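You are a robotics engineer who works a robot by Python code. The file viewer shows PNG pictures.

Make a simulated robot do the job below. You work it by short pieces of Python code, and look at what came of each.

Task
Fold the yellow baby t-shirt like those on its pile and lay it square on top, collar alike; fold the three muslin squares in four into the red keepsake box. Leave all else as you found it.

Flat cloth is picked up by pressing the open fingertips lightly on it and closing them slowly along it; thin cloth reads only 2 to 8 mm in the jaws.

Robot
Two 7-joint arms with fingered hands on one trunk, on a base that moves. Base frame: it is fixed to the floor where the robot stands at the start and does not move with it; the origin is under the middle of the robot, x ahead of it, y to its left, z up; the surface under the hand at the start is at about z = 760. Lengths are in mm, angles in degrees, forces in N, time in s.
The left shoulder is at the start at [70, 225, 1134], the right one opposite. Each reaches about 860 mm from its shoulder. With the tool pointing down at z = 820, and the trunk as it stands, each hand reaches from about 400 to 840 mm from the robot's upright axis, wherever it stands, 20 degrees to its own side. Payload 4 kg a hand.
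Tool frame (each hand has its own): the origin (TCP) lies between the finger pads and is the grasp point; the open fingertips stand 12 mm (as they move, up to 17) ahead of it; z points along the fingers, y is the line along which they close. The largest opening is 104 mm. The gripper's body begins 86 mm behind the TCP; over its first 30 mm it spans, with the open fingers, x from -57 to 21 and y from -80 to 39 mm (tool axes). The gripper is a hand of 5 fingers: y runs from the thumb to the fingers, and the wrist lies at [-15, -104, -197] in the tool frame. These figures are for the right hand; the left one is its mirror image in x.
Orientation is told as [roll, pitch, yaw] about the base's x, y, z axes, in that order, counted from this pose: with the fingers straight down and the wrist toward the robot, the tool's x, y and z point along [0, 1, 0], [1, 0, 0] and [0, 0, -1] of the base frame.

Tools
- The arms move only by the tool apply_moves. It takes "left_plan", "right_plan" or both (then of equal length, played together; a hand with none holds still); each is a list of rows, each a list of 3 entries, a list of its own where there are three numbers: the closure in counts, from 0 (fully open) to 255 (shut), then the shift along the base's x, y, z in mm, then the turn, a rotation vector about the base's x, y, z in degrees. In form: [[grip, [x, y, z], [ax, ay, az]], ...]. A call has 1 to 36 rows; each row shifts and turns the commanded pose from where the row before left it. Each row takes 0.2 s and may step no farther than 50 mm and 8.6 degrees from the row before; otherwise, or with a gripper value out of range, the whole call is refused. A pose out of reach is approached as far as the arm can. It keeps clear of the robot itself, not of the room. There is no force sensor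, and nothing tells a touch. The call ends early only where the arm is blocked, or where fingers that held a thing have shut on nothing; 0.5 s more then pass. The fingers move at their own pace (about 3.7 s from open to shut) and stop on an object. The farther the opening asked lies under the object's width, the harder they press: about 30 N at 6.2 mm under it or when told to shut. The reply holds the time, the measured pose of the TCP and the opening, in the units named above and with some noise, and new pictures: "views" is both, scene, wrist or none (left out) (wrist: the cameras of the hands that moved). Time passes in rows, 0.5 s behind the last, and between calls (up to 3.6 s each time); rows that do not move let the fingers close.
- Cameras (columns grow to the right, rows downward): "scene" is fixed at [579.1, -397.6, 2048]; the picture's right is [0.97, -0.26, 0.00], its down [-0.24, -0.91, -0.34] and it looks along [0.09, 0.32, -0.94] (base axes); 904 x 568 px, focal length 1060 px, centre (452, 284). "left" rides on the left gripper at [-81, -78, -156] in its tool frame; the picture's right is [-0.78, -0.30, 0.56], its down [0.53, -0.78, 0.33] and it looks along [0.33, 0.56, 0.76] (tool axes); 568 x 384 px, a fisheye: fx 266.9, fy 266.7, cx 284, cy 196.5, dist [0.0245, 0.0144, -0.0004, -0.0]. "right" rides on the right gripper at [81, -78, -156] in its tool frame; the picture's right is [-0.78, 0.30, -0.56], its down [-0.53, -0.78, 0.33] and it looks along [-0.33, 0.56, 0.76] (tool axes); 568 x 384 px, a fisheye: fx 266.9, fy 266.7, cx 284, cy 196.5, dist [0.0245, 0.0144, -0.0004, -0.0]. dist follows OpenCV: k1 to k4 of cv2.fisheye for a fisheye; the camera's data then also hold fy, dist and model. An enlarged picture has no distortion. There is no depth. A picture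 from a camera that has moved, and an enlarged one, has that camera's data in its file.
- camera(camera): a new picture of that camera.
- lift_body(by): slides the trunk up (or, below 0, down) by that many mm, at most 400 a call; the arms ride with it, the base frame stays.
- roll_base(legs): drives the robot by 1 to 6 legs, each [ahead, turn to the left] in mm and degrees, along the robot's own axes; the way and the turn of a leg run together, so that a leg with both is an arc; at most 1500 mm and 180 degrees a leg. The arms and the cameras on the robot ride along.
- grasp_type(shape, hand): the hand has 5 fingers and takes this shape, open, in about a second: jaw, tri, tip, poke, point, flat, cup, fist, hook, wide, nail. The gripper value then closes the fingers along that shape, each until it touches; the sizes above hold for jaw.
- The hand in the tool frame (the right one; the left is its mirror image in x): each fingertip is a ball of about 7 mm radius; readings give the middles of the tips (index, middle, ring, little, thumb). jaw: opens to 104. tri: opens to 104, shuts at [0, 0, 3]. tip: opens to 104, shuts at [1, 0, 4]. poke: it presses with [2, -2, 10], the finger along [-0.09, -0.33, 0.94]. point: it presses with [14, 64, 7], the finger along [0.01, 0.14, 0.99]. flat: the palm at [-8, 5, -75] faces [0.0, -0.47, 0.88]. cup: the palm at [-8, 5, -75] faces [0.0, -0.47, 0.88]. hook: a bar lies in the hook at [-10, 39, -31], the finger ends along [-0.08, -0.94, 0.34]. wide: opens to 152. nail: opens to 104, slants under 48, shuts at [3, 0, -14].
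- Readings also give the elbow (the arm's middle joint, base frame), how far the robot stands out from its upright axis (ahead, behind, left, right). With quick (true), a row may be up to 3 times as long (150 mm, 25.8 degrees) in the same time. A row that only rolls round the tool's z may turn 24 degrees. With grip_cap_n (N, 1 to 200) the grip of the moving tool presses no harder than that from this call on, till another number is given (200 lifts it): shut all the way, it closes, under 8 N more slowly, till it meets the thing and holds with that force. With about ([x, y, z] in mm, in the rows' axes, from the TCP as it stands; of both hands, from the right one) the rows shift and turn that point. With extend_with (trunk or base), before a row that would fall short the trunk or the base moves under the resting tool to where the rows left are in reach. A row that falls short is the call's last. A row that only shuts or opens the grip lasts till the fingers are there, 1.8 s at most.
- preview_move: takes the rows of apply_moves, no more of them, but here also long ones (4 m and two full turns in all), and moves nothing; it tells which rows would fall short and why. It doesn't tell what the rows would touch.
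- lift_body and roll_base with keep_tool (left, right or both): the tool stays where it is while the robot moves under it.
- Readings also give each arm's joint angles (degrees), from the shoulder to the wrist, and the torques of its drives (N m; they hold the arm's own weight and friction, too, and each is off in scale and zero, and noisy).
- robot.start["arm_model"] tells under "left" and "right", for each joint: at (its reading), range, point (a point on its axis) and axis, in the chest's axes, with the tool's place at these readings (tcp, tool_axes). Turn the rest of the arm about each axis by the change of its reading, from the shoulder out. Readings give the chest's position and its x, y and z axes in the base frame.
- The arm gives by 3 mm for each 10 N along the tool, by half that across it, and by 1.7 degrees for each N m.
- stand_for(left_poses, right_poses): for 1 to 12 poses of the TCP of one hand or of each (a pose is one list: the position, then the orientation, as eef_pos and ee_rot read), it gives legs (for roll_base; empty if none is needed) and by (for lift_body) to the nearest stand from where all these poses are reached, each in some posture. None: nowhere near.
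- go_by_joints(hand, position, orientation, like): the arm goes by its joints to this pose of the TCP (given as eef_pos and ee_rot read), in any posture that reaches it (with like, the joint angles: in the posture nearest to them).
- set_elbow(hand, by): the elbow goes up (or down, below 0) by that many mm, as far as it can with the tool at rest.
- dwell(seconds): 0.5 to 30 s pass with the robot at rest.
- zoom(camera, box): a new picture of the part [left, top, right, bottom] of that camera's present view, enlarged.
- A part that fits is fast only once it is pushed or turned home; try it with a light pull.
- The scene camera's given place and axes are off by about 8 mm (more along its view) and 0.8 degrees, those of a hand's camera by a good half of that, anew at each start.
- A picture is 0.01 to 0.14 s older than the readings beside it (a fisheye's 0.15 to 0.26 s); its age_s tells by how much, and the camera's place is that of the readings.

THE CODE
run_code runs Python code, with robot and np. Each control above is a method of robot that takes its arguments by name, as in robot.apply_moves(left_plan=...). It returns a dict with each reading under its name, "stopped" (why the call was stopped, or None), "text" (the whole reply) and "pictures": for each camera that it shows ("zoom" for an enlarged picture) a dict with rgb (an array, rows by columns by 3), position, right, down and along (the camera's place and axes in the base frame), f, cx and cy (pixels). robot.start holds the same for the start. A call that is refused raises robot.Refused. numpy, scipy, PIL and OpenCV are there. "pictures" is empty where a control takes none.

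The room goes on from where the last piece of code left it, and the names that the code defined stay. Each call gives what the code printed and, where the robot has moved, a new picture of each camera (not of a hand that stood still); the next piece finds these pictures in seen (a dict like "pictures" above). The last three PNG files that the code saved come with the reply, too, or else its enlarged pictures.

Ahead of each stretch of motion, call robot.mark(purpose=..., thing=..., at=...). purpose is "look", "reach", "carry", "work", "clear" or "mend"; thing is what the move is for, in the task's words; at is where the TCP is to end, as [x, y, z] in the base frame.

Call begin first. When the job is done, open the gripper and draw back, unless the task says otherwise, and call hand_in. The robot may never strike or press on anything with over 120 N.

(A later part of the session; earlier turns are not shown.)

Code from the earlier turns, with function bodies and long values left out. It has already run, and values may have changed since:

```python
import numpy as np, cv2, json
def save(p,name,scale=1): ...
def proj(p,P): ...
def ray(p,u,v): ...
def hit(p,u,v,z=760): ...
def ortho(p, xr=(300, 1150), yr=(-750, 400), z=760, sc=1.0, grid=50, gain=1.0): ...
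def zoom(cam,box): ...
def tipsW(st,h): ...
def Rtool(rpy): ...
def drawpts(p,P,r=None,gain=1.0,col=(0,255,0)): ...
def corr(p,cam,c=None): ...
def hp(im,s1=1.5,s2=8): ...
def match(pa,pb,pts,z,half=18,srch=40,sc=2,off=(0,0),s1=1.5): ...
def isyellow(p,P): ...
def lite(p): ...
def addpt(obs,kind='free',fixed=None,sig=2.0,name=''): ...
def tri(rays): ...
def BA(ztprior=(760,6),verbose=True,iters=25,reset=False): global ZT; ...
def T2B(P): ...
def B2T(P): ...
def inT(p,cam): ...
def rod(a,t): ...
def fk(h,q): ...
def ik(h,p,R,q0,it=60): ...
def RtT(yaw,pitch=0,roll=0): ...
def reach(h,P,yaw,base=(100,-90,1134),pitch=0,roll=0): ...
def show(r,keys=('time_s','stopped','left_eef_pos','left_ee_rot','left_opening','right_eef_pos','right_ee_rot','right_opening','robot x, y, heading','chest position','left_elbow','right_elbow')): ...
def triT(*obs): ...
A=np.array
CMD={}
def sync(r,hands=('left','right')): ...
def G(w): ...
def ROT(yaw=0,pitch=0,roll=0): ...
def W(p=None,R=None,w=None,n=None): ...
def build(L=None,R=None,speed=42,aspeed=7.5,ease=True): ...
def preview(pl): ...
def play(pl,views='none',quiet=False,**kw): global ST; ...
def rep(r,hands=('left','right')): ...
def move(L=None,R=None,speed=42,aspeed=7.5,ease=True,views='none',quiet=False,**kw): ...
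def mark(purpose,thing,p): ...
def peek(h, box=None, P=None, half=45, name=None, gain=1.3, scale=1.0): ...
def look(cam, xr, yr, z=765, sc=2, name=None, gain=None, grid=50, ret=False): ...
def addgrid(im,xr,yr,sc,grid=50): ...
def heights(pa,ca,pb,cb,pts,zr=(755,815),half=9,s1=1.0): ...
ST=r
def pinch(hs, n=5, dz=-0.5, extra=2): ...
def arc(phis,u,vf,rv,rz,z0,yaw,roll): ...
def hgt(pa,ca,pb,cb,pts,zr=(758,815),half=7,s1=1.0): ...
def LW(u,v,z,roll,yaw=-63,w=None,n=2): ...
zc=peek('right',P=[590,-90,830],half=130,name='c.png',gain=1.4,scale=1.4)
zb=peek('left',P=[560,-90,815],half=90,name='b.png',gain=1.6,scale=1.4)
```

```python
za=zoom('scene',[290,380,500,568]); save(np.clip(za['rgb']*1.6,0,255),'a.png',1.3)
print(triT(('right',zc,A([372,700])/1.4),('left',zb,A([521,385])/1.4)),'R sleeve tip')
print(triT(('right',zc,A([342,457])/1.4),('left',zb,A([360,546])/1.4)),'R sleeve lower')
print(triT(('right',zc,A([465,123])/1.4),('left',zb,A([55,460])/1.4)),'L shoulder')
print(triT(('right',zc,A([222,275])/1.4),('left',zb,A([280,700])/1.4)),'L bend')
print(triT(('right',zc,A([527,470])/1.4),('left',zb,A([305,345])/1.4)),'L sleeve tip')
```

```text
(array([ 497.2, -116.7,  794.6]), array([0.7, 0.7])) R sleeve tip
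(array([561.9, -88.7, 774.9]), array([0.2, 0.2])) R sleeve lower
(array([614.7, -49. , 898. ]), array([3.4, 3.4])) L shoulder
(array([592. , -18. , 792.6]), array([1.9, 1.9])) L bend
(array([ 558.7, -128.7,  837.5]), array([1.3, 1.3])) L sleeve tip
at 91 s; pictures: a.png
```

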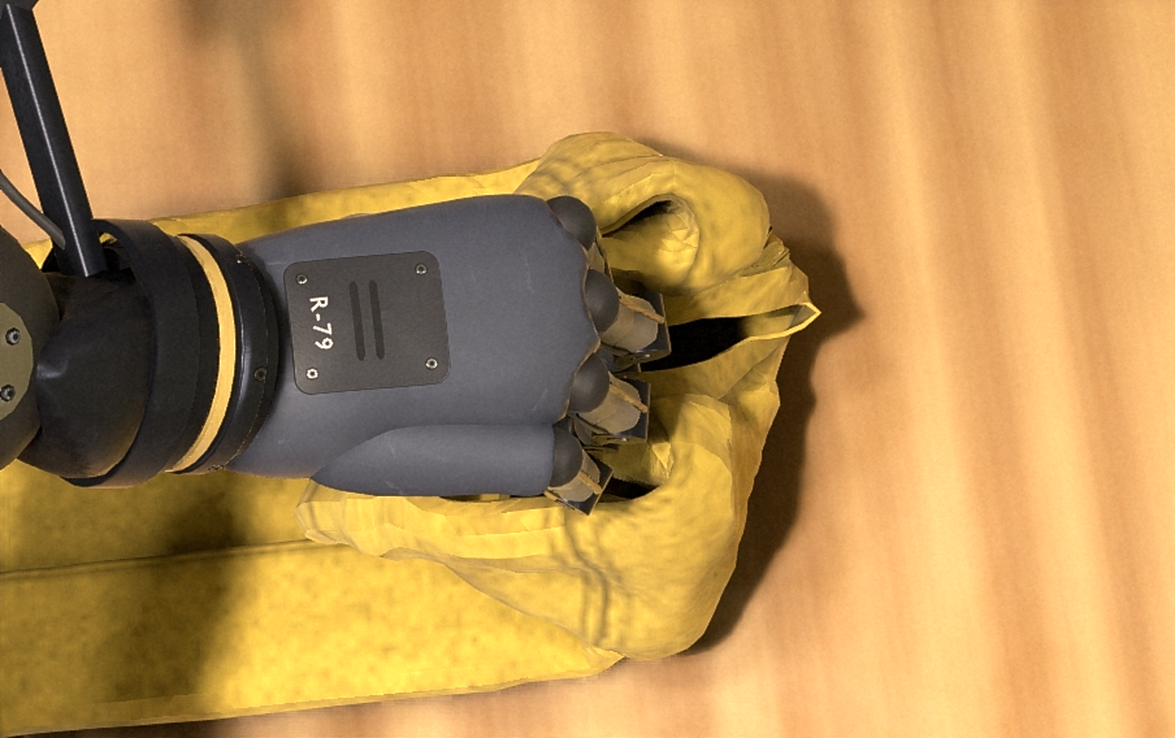

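```python
r=move(R=[W([535,-90,874],[0,-17],n=3),W([490,-88,852],[0,-20],n=3),W([458,-90,826],[0,-22],n=3)])
look('scene',(350,640),(-220,40),790,3.3,'a.png',grid=25)
zc=peek('right',P=[480,-90,790],half=130,name='c.png',gain=1.4,scale=1.4)
zb=peek('left',P=[480,-90,795],half=80,name='b.png',gain=1.6,scale=1.4)
```

```text
t 93.4 right [458.9 -88.9 825.9] err [ 0.9  1.1 -0.1] [ 0.2 -0.1 -0.1] open 0.0 elbowT [ 247. -412.  960.] chestz 1154.3
    q [49.6, 28.8, -93.1, 128.2, -10.7, -88.2, 84.2] tq [11.63, -0.2, 6.41, 1.85, -1.28, 0.06, -0.16] 
    tips [[7.2, 5.8, 5.3], [-8.6, 3.0, 4.8], [-26.2, -0.6, 0.4], [-43.3, 1.3, -12.2], [-0.4, -5.4, 3.0]]
at 94 s; pictures: scene, right, a.png, c.png, b.png
```

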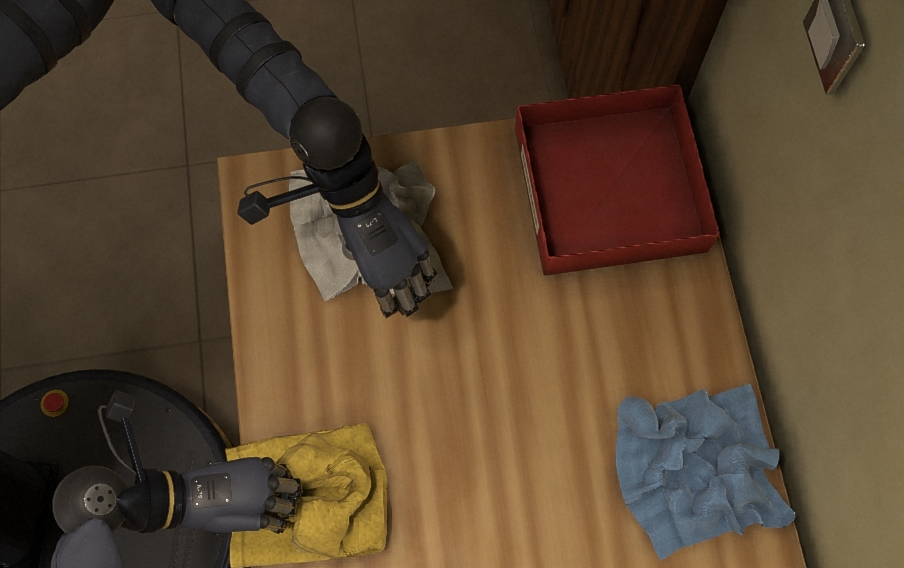

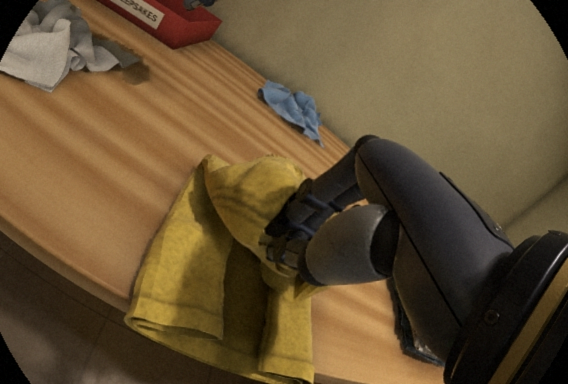

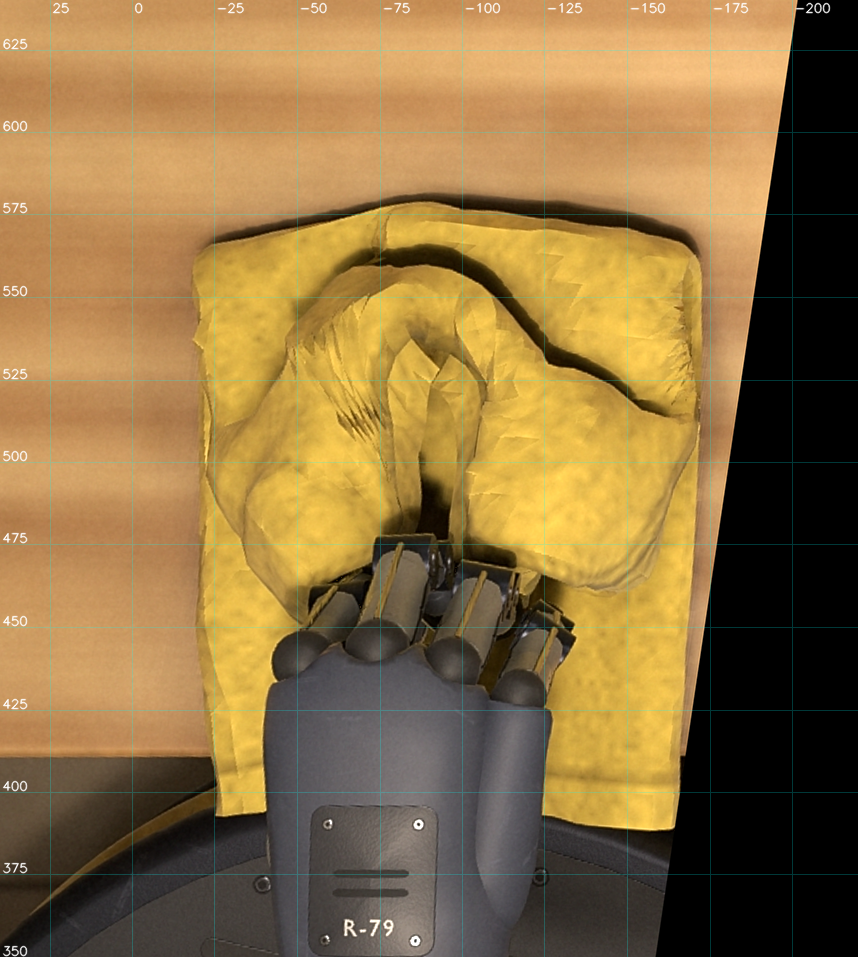

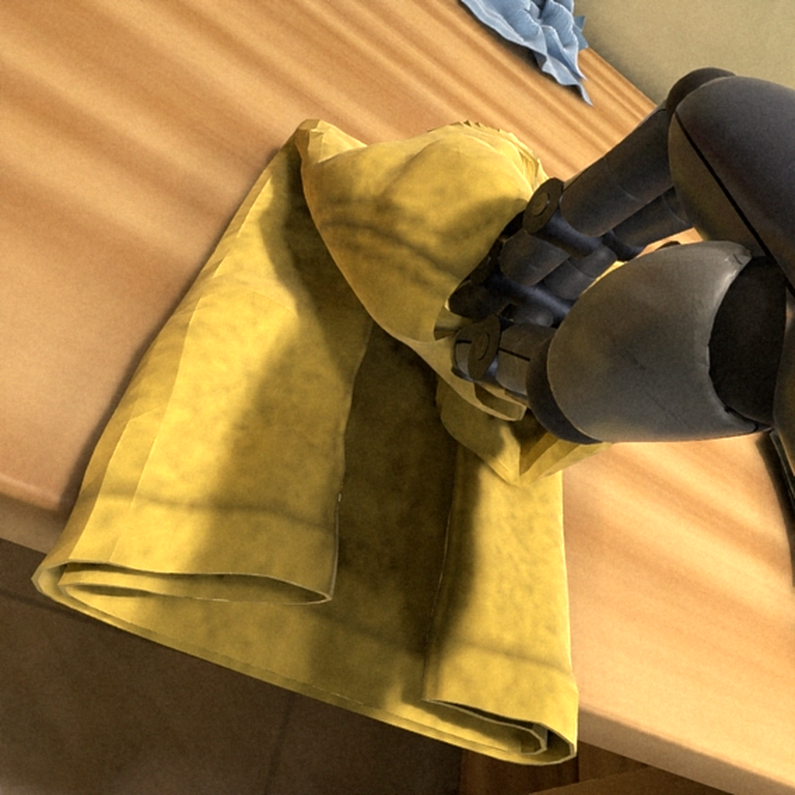

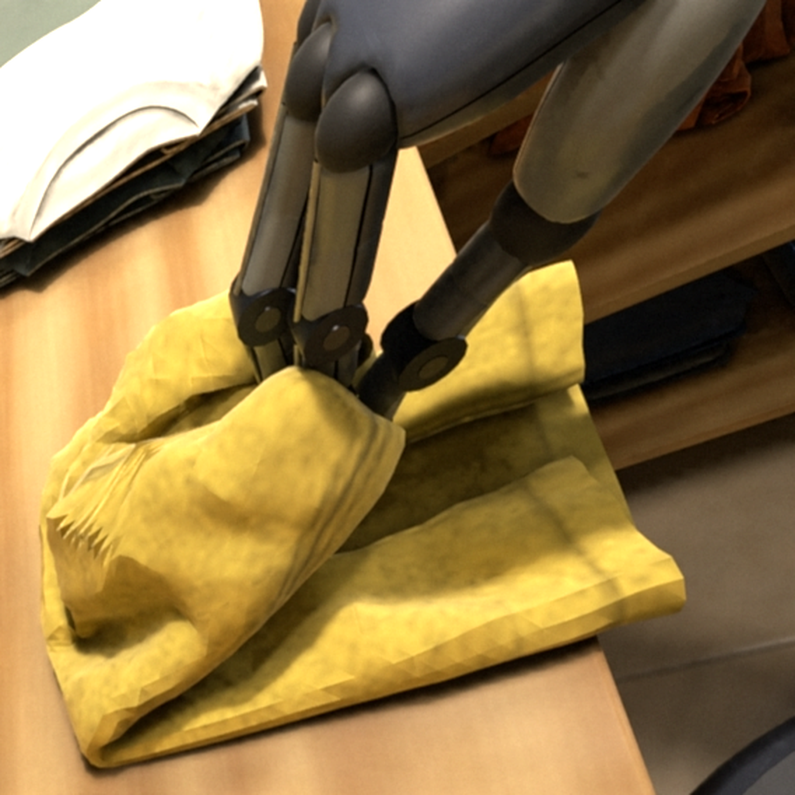

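```python
r=move(R=[W([440,-91,814],[0,-22],n=3),W([424,-91,812],[0,-18],36,n=6),W([405,-91,830],[0,-10],n=2),W([400,-110,875],[5,0],n=2)],ease=False)
look('scene',(350,640),(-220,40),790,3.3,'a.png',grid=25)
zc=peek('right',P=[480,-90,790],half=100,name='c.png',gain=1.4,scale=1.4)
zb=peek('left',P=[480,-90,795],half=80,name='b.png',gain=1.6,scale=1.4)
```

```text
t 96.7 right [ 401.1 -108.9  875.3] err [1.1 1.1 0.3] [ 0.1 -0.1 -0.2] open 37.3 elbowT [ 261. -432.  997.] chestz 1154.7
    q [56.4, 32.0, -78.5, 138.1, 28.2, -97.3, 74.0] tq [12.71, 0.63, 7.05, 1.47, -0.82, 0.05, -0.1] 
    tips [[6.3, 25.0, 4.3], [-10.6, 25.7, 3.9], [-26.4, 26.1, 0.4], [-43.1, 27.5, -12.1], [-0.1, -25.9, 3.2]]
at 97 s; pictures: scene, right, a.png, c.png, b.png
```

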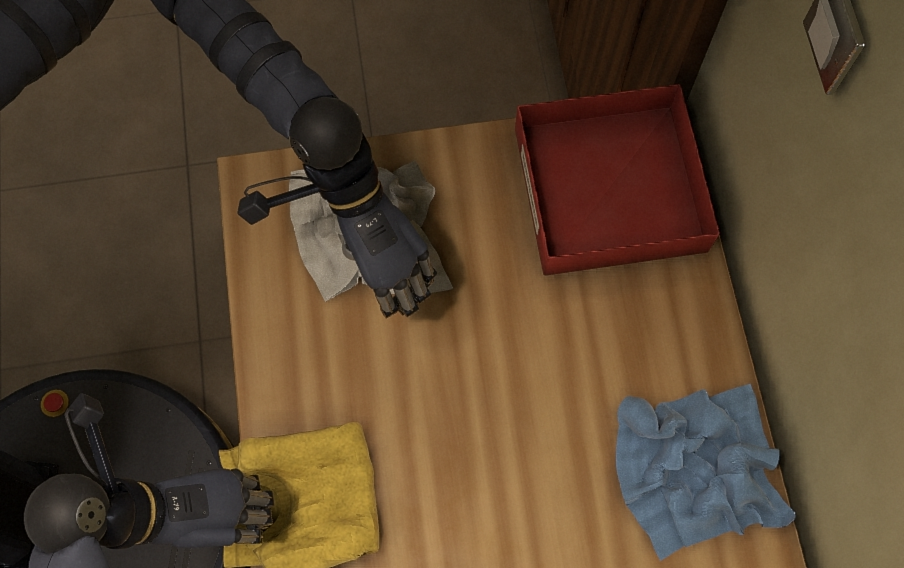

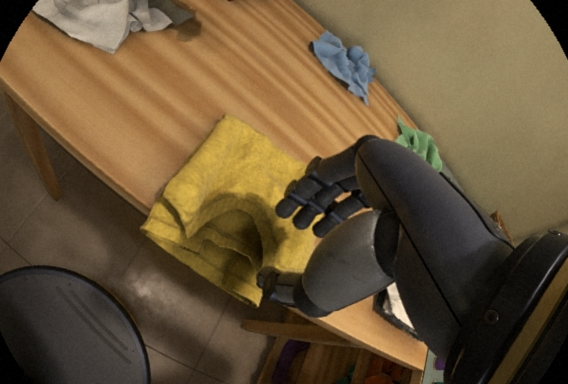

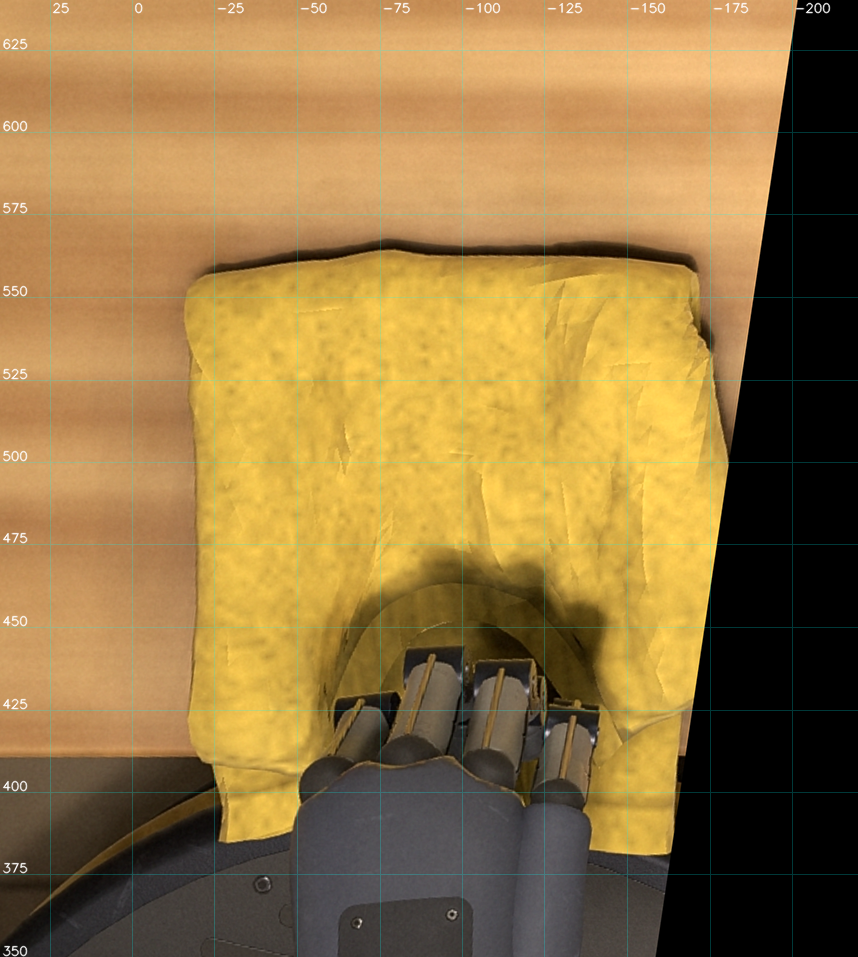

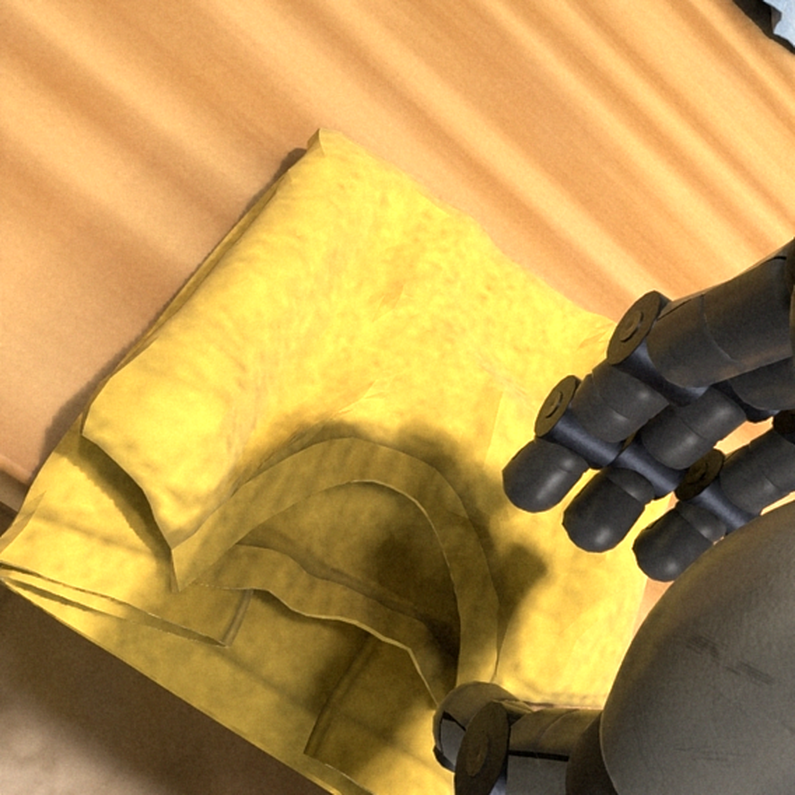

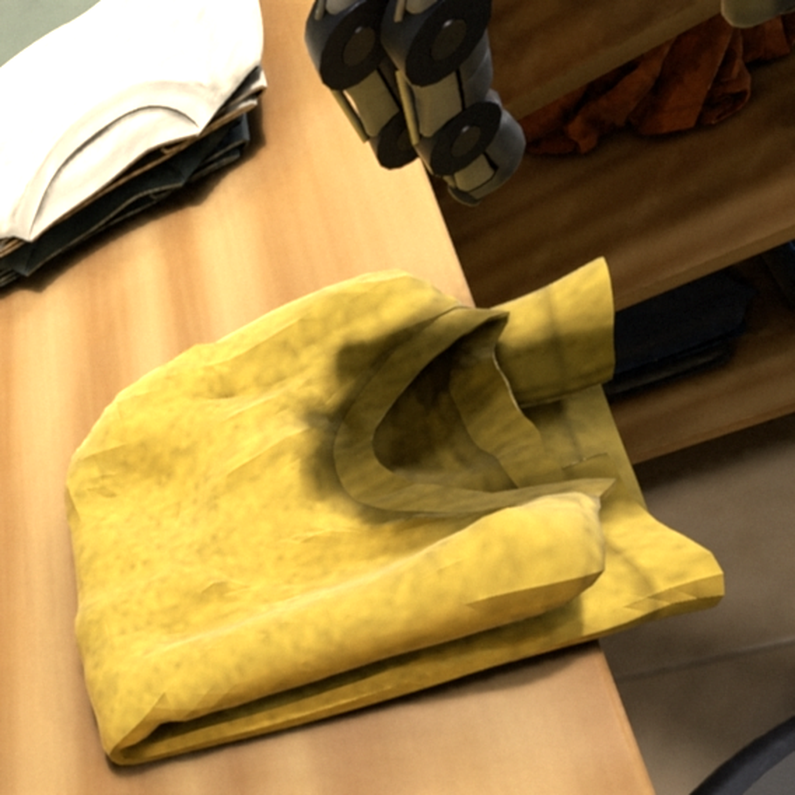

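```python
mark('reach','yellow baby t-shirt (folded)',[545,-93,776])
r=move(R=[W([480,-105,870],[2,0],32),W([545,-93,830],[0,0],32,n=2)])
look('scene',(350,640),(-220,40),790,3.3,'a.png',grid=25)
zr_=look('right',(350,640),(-220,40),790,3.3,'c.png',grid=25,gain=1.2)
zb=peek('left',P=[480,-90,785],half=70,name='b.png',gain=1.6,scale=1.4)
pl=build(R=[W([532,-93,776]),W([545,-100,830],-8),W([565,-180,885],-45),W([545,-300,895],-80),W([525,-410,880],-92),W([522,-480,812],-92)])
preview(pl)
```

```text
t 98.6 right [546.4 -91.7 829.7] err [ 1.4  1.3 -0.3] [-0.2  0.4  0.1] open 30.2 elbowT [ 301. -381.  994.] chestz 1154.5
    q [58.7, 20.8, -77.2, 105.6, 28.5, -82.7, 65.8] tq [15.91, 0.26, 8.14, 1.77, -0.81, 0.33, -0.06] 
    tips [[6.1, 22.1, 4.0], [-10.8, 22.9, 4.1], [-27.0, 23.7, 0.7], [-43.1, 25.7, -11.9], [-0.6, -24.5, 2.5]]
every row is in reach
right fingertips at the last pose, as now bent (base frame): [[467.0, -559.0, 808.0], [450.0, -557.0, 808.0], [434.0, -556.0, 812.0], [418.0, -556.0, 824.0], [467.0, -513.0, 809.0]]
at 99 s; pictures: scene, right, a.png, c.png, b.png
```

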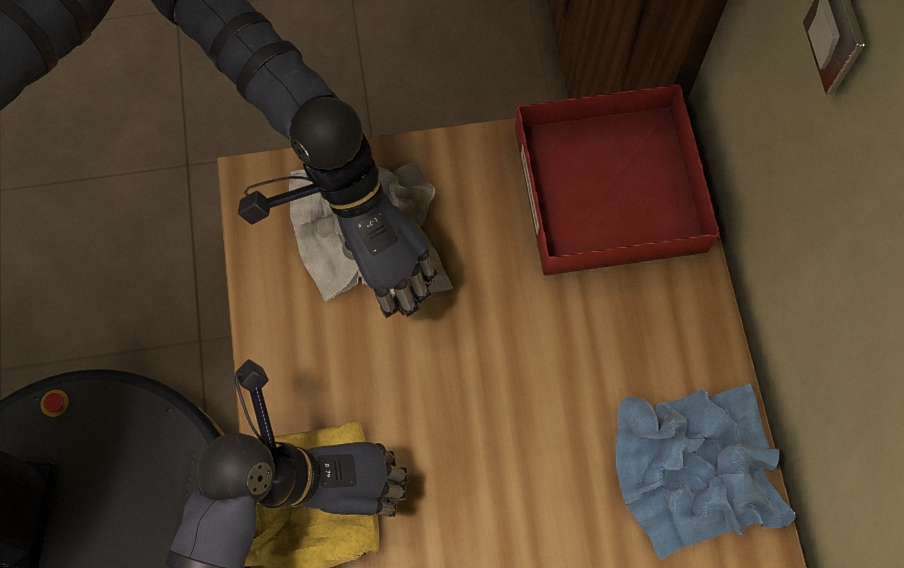

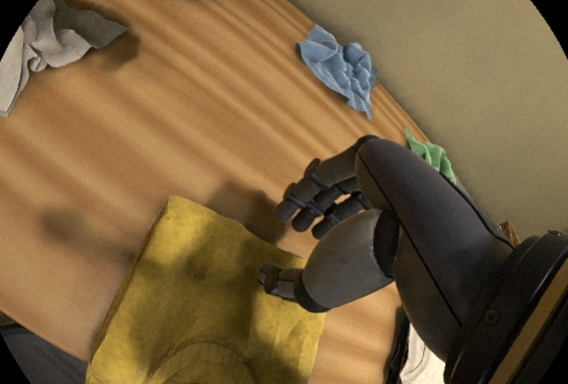

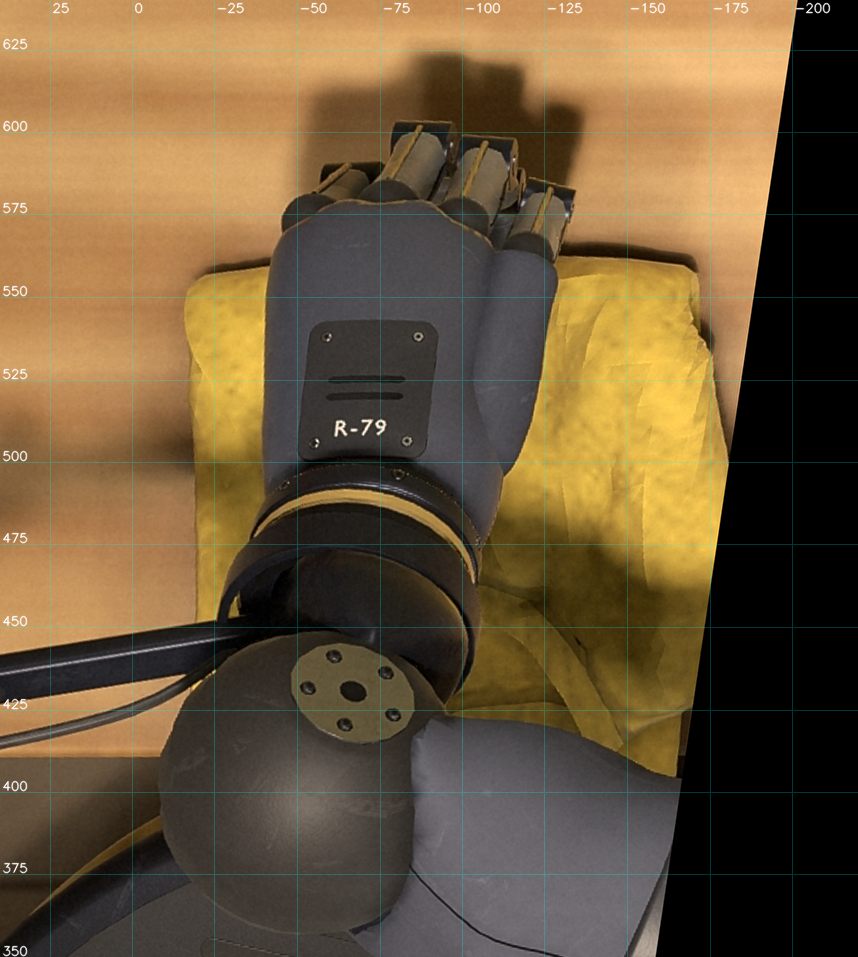

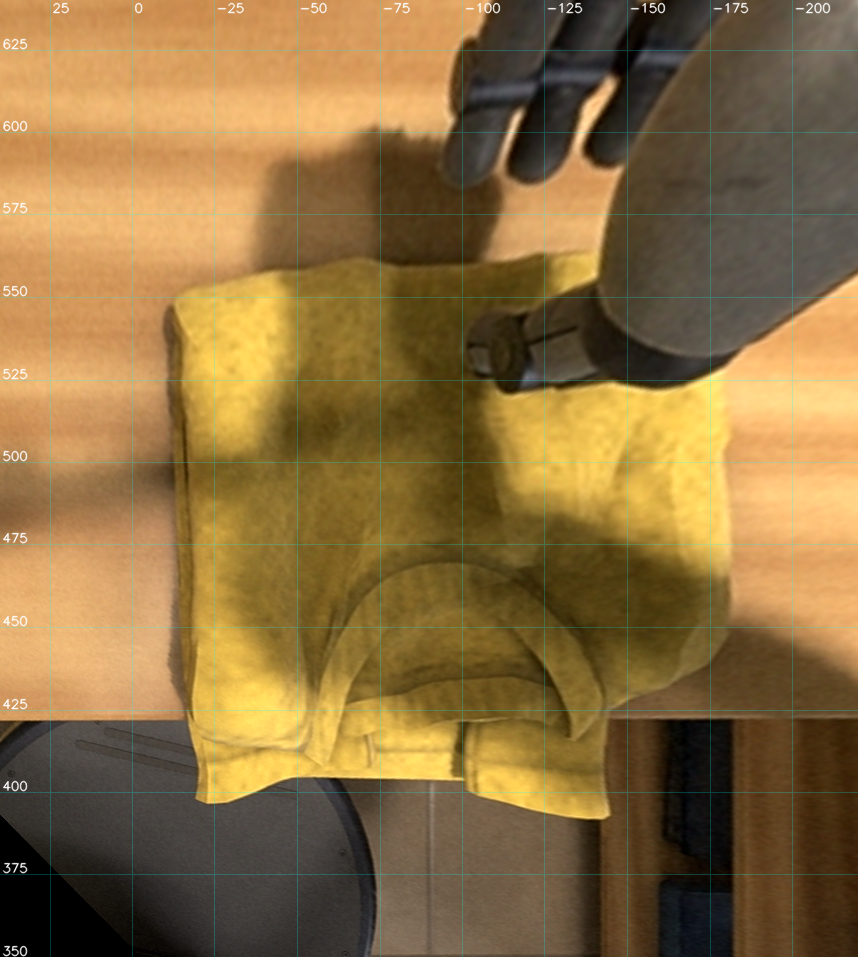

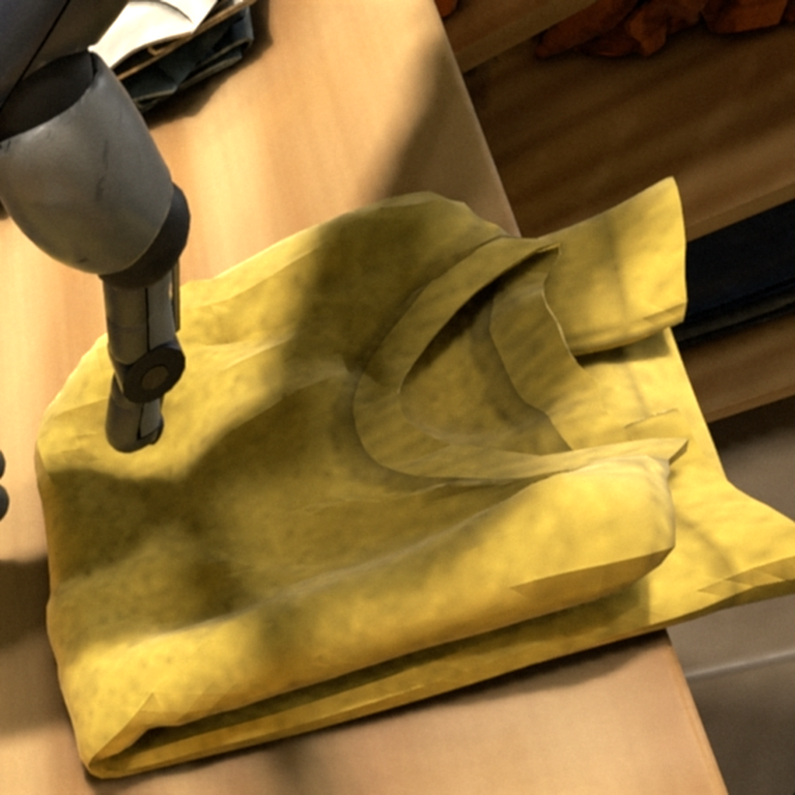

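```python
zs_=look('scene',(350,640),(-220,40),790,3.3)
print(hgt(zr_,'right',zb,'left',[(u,v) for u in (540,510,485,450) for v in (-40,-70,-100,-150)],zr=(765,825),half=9))
print(triT(('right',zr_,proj(inT(zr_,'right'),[408,-57,790])),('left',zb,A([689,440])/1.4)),'L collar tip')
print(triT(('right',zr_,proj(inT(zr_,'right'),[416,-133,790])),('left',zb,A([558,246])/1.4)),'R collar tip')
print(triT(('right',zr_,proj(inT(zr_,'right'),[392,-145,790])),('left',zb,A([673,178])/1.4)),'R hem')
```

```text
[(540, -40, 801.0, 0.56), (540, -70, 800.0, 0.56), (540, -100, 806.5, 0.43), (540, -150, 805.5, 0.45), (510, -40, 797.5, 0.55), (510, -70, 776.0, 0.45), (510, -100, 822.0, 0.7), (510, -150, 765.0, 0.22), (485, -40, 799.0, 0.33), (485, -70, 787.0, 0.25), (485, -100, 814.0, 0.62), (485, -150, 824.0, 0.7), (450, -40, 798.5, 0.57), (450, -70, 804.5, 0.38), (450, -100, 769.0, 0.41), (450, -150, 824.5, 0.22)]
(array([402.9, -57.5, 789.4]), array([4.6, 4.6])) L collar tip
(array([ 414.6, -127.7,  799.2]), array([4., 4.])) R collar tip
(array([ 384. , -151.4,  783.1]), array([4.6, 4.6])) R hem
at 99 s; pictures: 314_zoom.png
```

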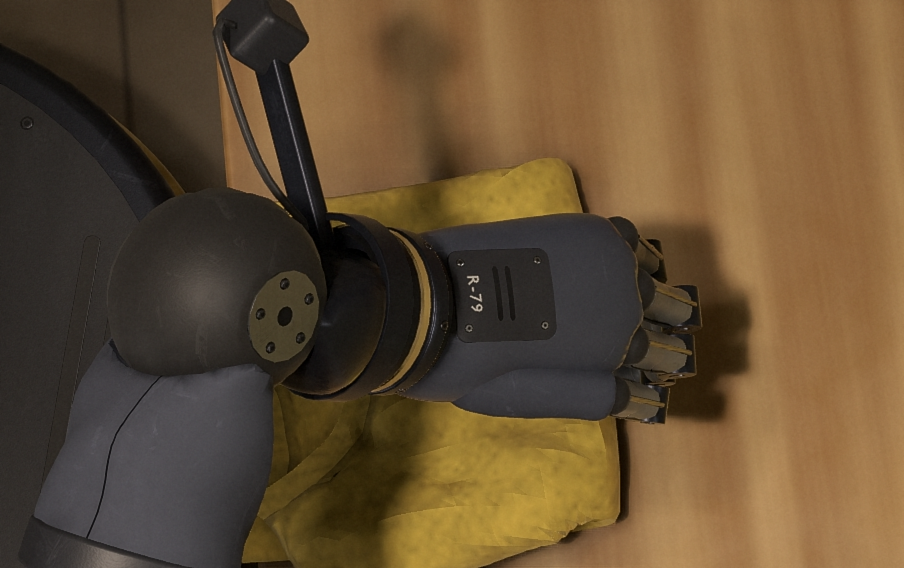

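```python
zl2=look('left',(350,640),(-220,40),790,3.3,'a.png',grid=25)
print(ST['left_eef_pos'],ST['left_ee_rot'],zl2['position'],zb['position'],zb['cx'],zb['cy'],zb['f'],zb['rgb'].shape)
zt=peek('left',P=CMD['right']['p'],half=45)
save(drawpts(corr(zt,'left'),tipsW(ST,'right'),7,1.6),'b.png',1.3)
```

```text
[609.3, 39.8, 890.2] [-0.1, 0.1, -71.7] [ 508.    88.4 1045.8] [ 508.    88.4 1045.8] -161.3 659.0 634.2 (568, 568, 3)
at 99 s; pictures: a.png, b.png
```

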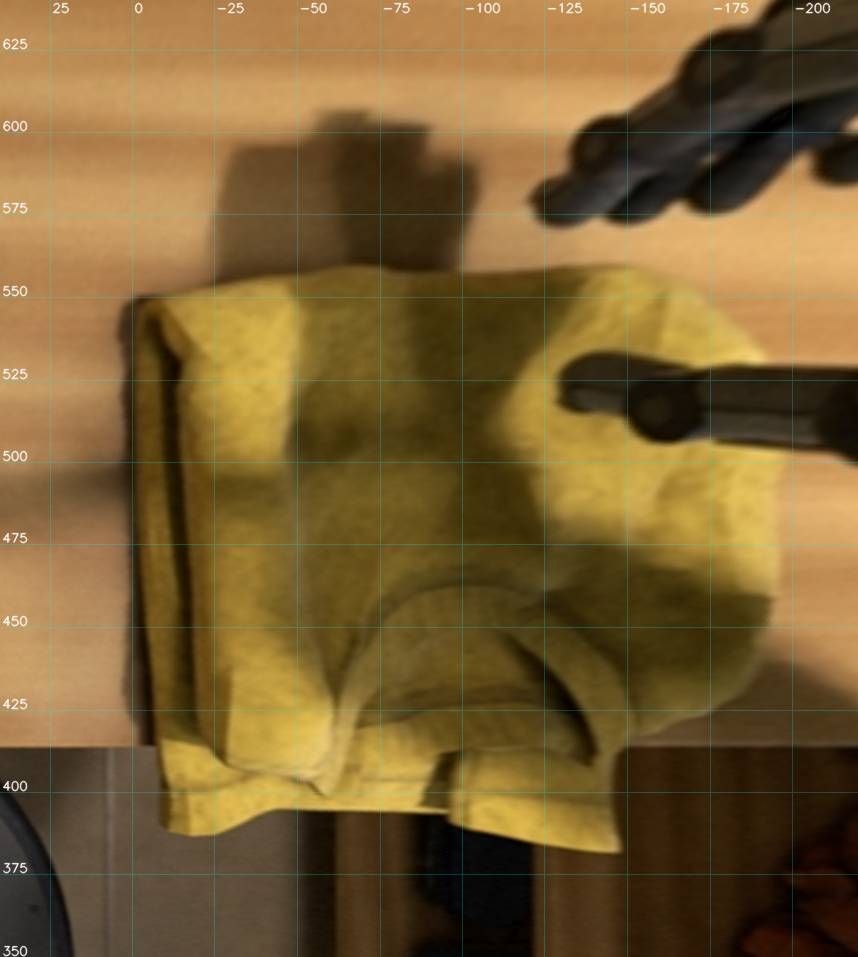

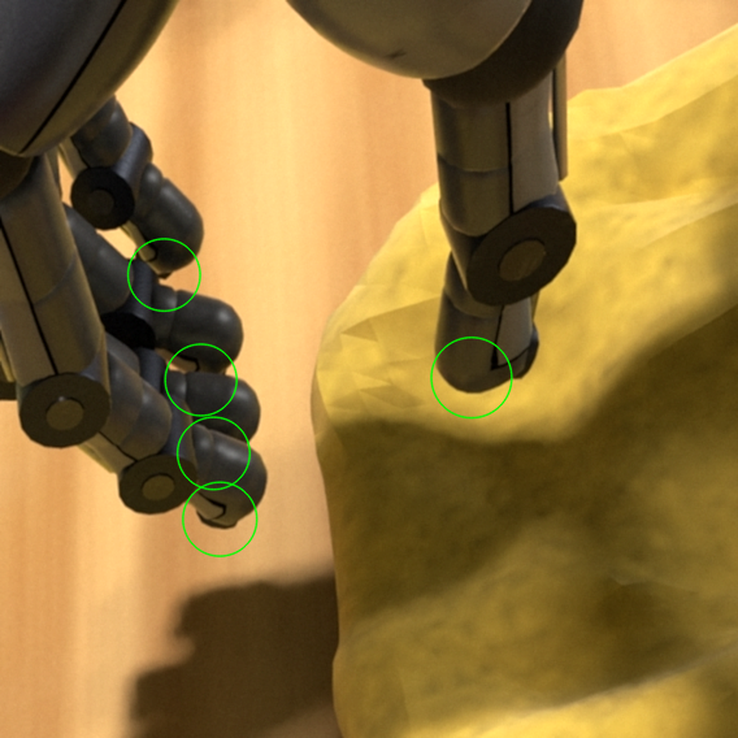

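```python
ST=robot.dwell(seconds=0.5); rep(ST,['right'])
zr_=look('right',(350,640),(-220,40),790,3.3,'c.png',grid=25,gain=1.2)
zl2=look('left',(350,640),(-220,40),790,3.3)
print(hgt(zr_,'right',zl2,'left',[(u,v) for u in (540,510,485,450) for v in (-40,-70,-100,-150)],zr=(765,825),half=9))
```

```text
t 99.1 right [545.8 -92.  829.8] err [ 0.8  1.  -0.2] [-0.1  0.2 -0. ] open 30.2 elbowT [ 301. -382.  994.] chestz 1154.5
    q [58.6, 20.9, -77.3, 105.8, 28.3, -82.6, 65.9] tq [15.93, -0.08, 8.59, 1.63, -0.81, 0.2, -0.11] 
    tips [[6.1, 22.1, 4.0], [-10.8, 22.9, 4.1], [-27.0, 23.7, 0.7], [-43.1, 25.7, -11.9], [-0.6, -24.5, 2.5]]
[(540, -40, 796.0, 0.7), (540, -70, 797.5, 0.6), (540, -100, 768.5, 0.18), (540, -150, 803.0, 0.48), (510, -40, 797.0, 0.59), (510, -70, 792.5, 0.7), (510, -100, 797.0, 0.5), (510, -150, 782.5, 0.45), (485, -40, 803.5, 0.5), (485, -70, 789.0, 0.73), (485, -100, 803.0, 0.72), (485, -150, 811.0, 0.87), (450, -40, 798.0, 0.51), (450, -70, 796.5, 0.87), (450, -100, 780.0, 0.44), (450, -150, 802.5, 0.69)]
at 99 s; pictures: scene, c.png
```

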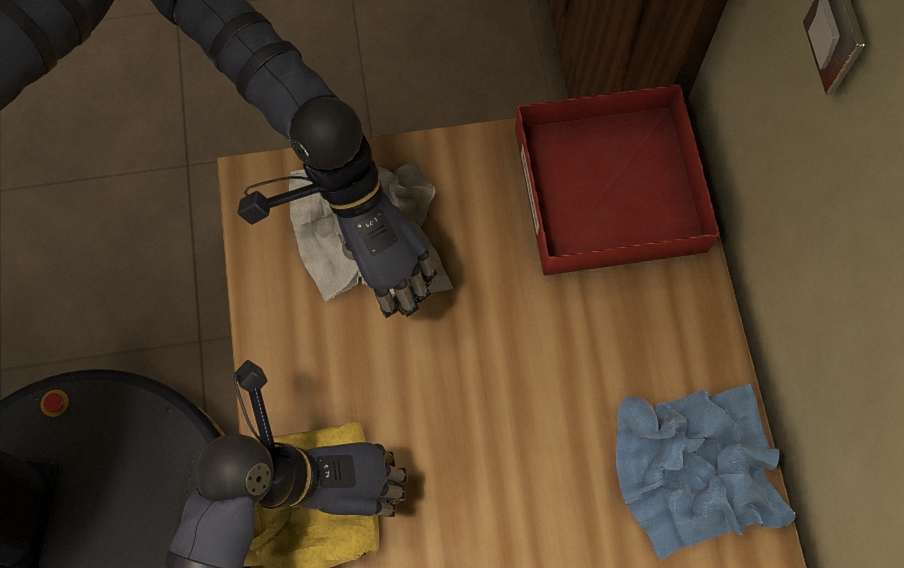

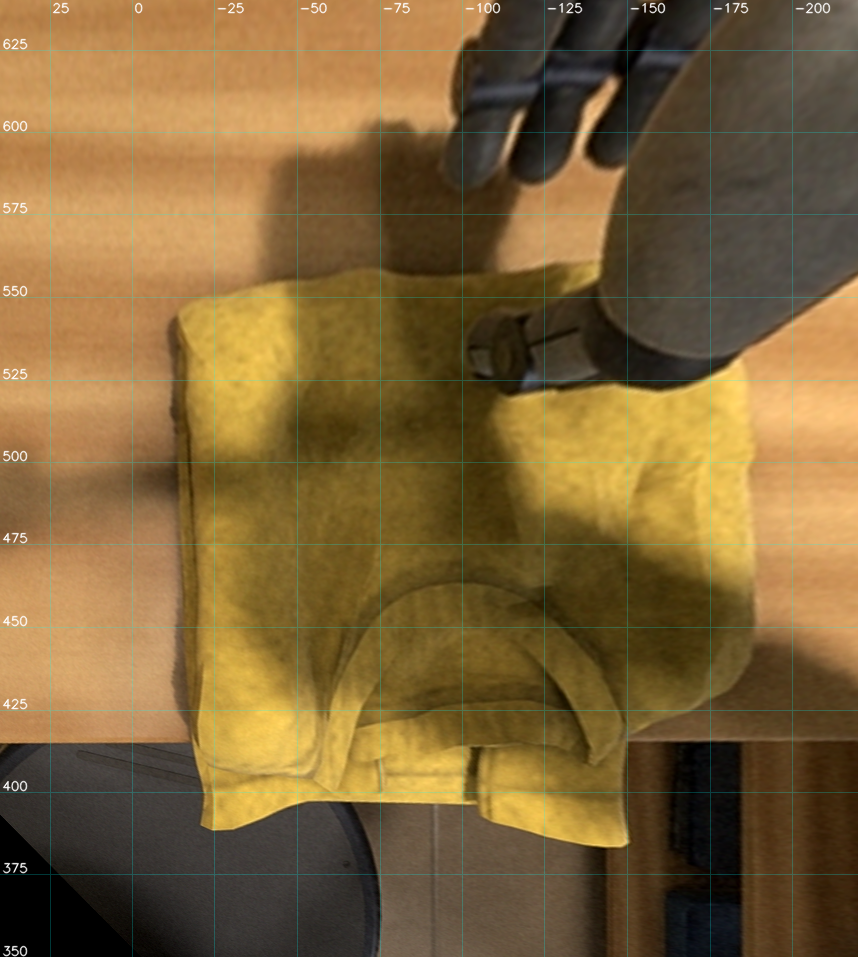

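```python
mark('work','yellow baby t-shirt (even the ends)',[494,-94,800])
r=move(R=[W([520,-101,818],n=2),W([516,-102,800],n=2),W([494,-95,800],n=4),W(n=1)],ease=False)
zr_=look('right',(350,640),(-220,40),795,3.3,'c.png',grid=25,gain=1.2)
zl2=look('left',(350,640),(-220,40),795,3.3,'b.png',grid=25)
```

```text
t 101.1 right [494.6 -94.2 799.3] err [ 0.6  0.8 -0.7] [-0.1  0.2 -0. ] open 30.2 elbowT [ 275. -396.  974.] chestz 1154.1
    q [53.5, 24.7, -80.9, 113.9, 22.1, -84.2, 71.0] tq [14.1, -0.91, 7.67, 1.92, -0.85, 0.13, -0.1] 
    tips [[6.1, 22.1, 4.0], [-10.8, 22.9, 4.1], [-27.0, 23.7, 0.7], [-43.1, 25.7, -11.9], [-0.6, -24.5, 2.5]]
at 101 s; pictures: scene, right, c.png, b.png
```

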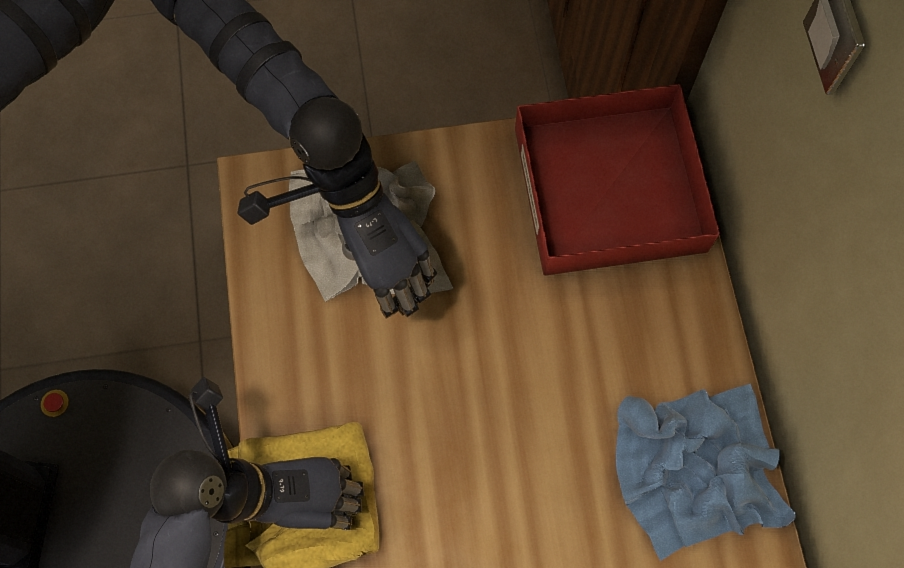

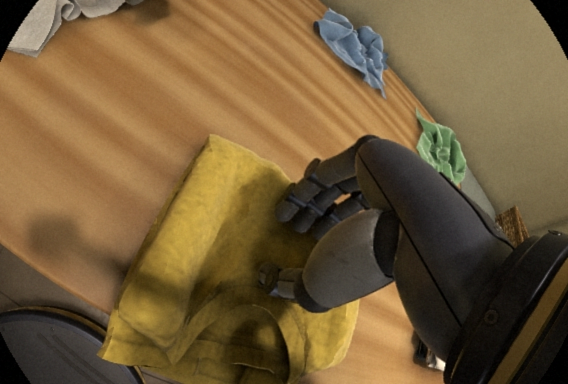

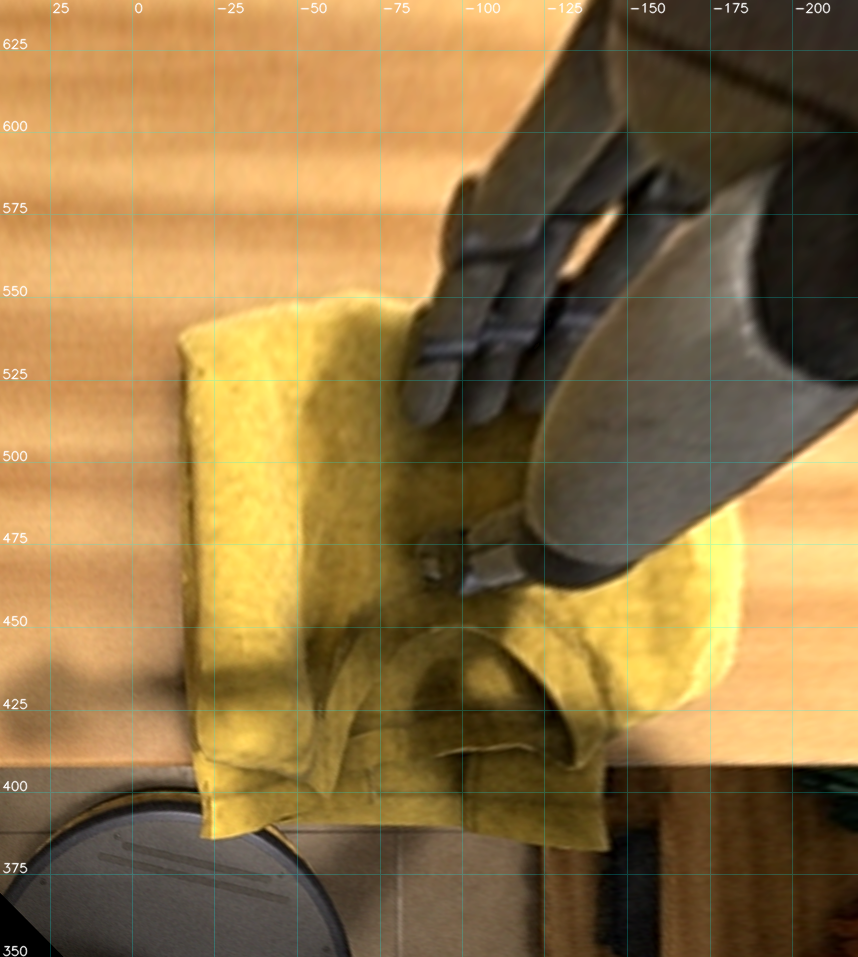

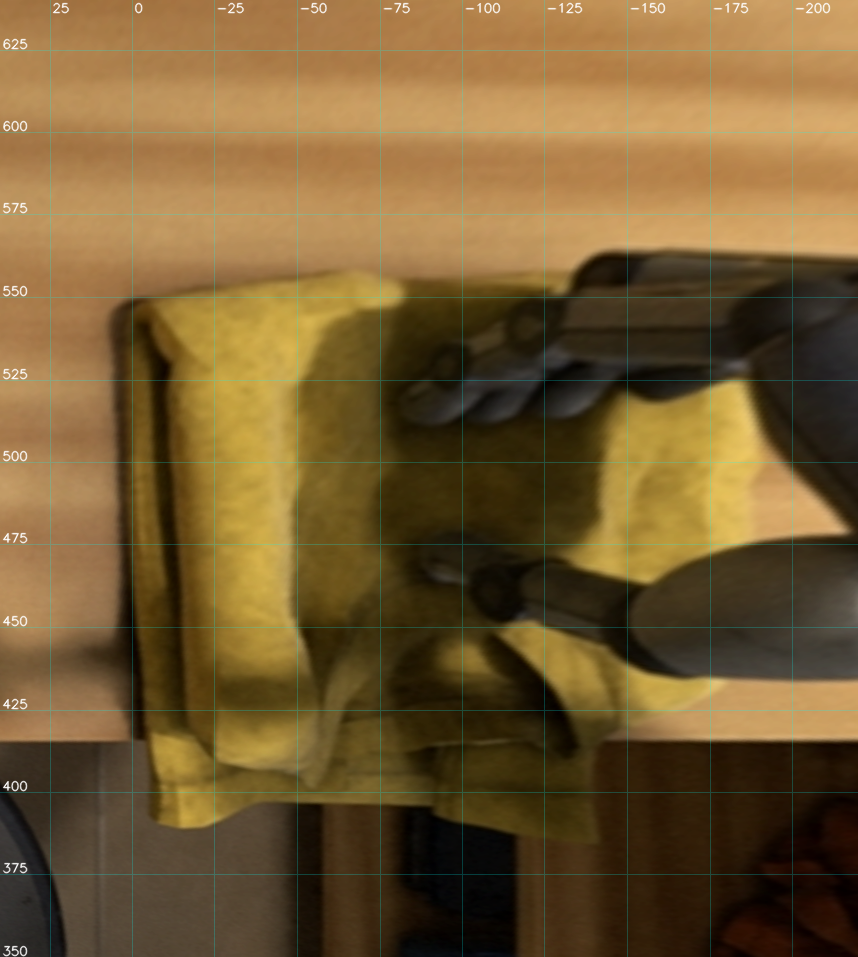

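```python
r=move(R=[W([494,-95,790],n=2),W([474,-91,790],n=4),W(n=1)],ease=False)
zr_=look('right',(350,640),(-220,40),795,3.3,'c.png',grid=25,gain=1.2)
zl2=look('left',(350,640),(-220,40),795,3.3,'b.png',grid=25)
```

```text
t 102.6 right [474.9 -89.6 789.3] err [ 0.9  1.4 -0.7] [-0.1  0.1  0.1] open 30.2 elbowT [ 267. -396.  964.] chestz 1154.1
    q [51.2, 25.1, -82.1, 116.4, 19.2, -85.4, 72.7] tq [13.13, -0.28, 7.49, 1.61, -0.69, 0.1, -0.06] 
    tips [[6.1, 22.1, 4.0], [-10.8, 22.9, 4.1], [-27.0, 23.7, 0.7], [-43.1, 25.7, -11.9], [-0.6, -24.5, 2.5]]
at 103 s; pictures: scene, right, c.png, b.png
```

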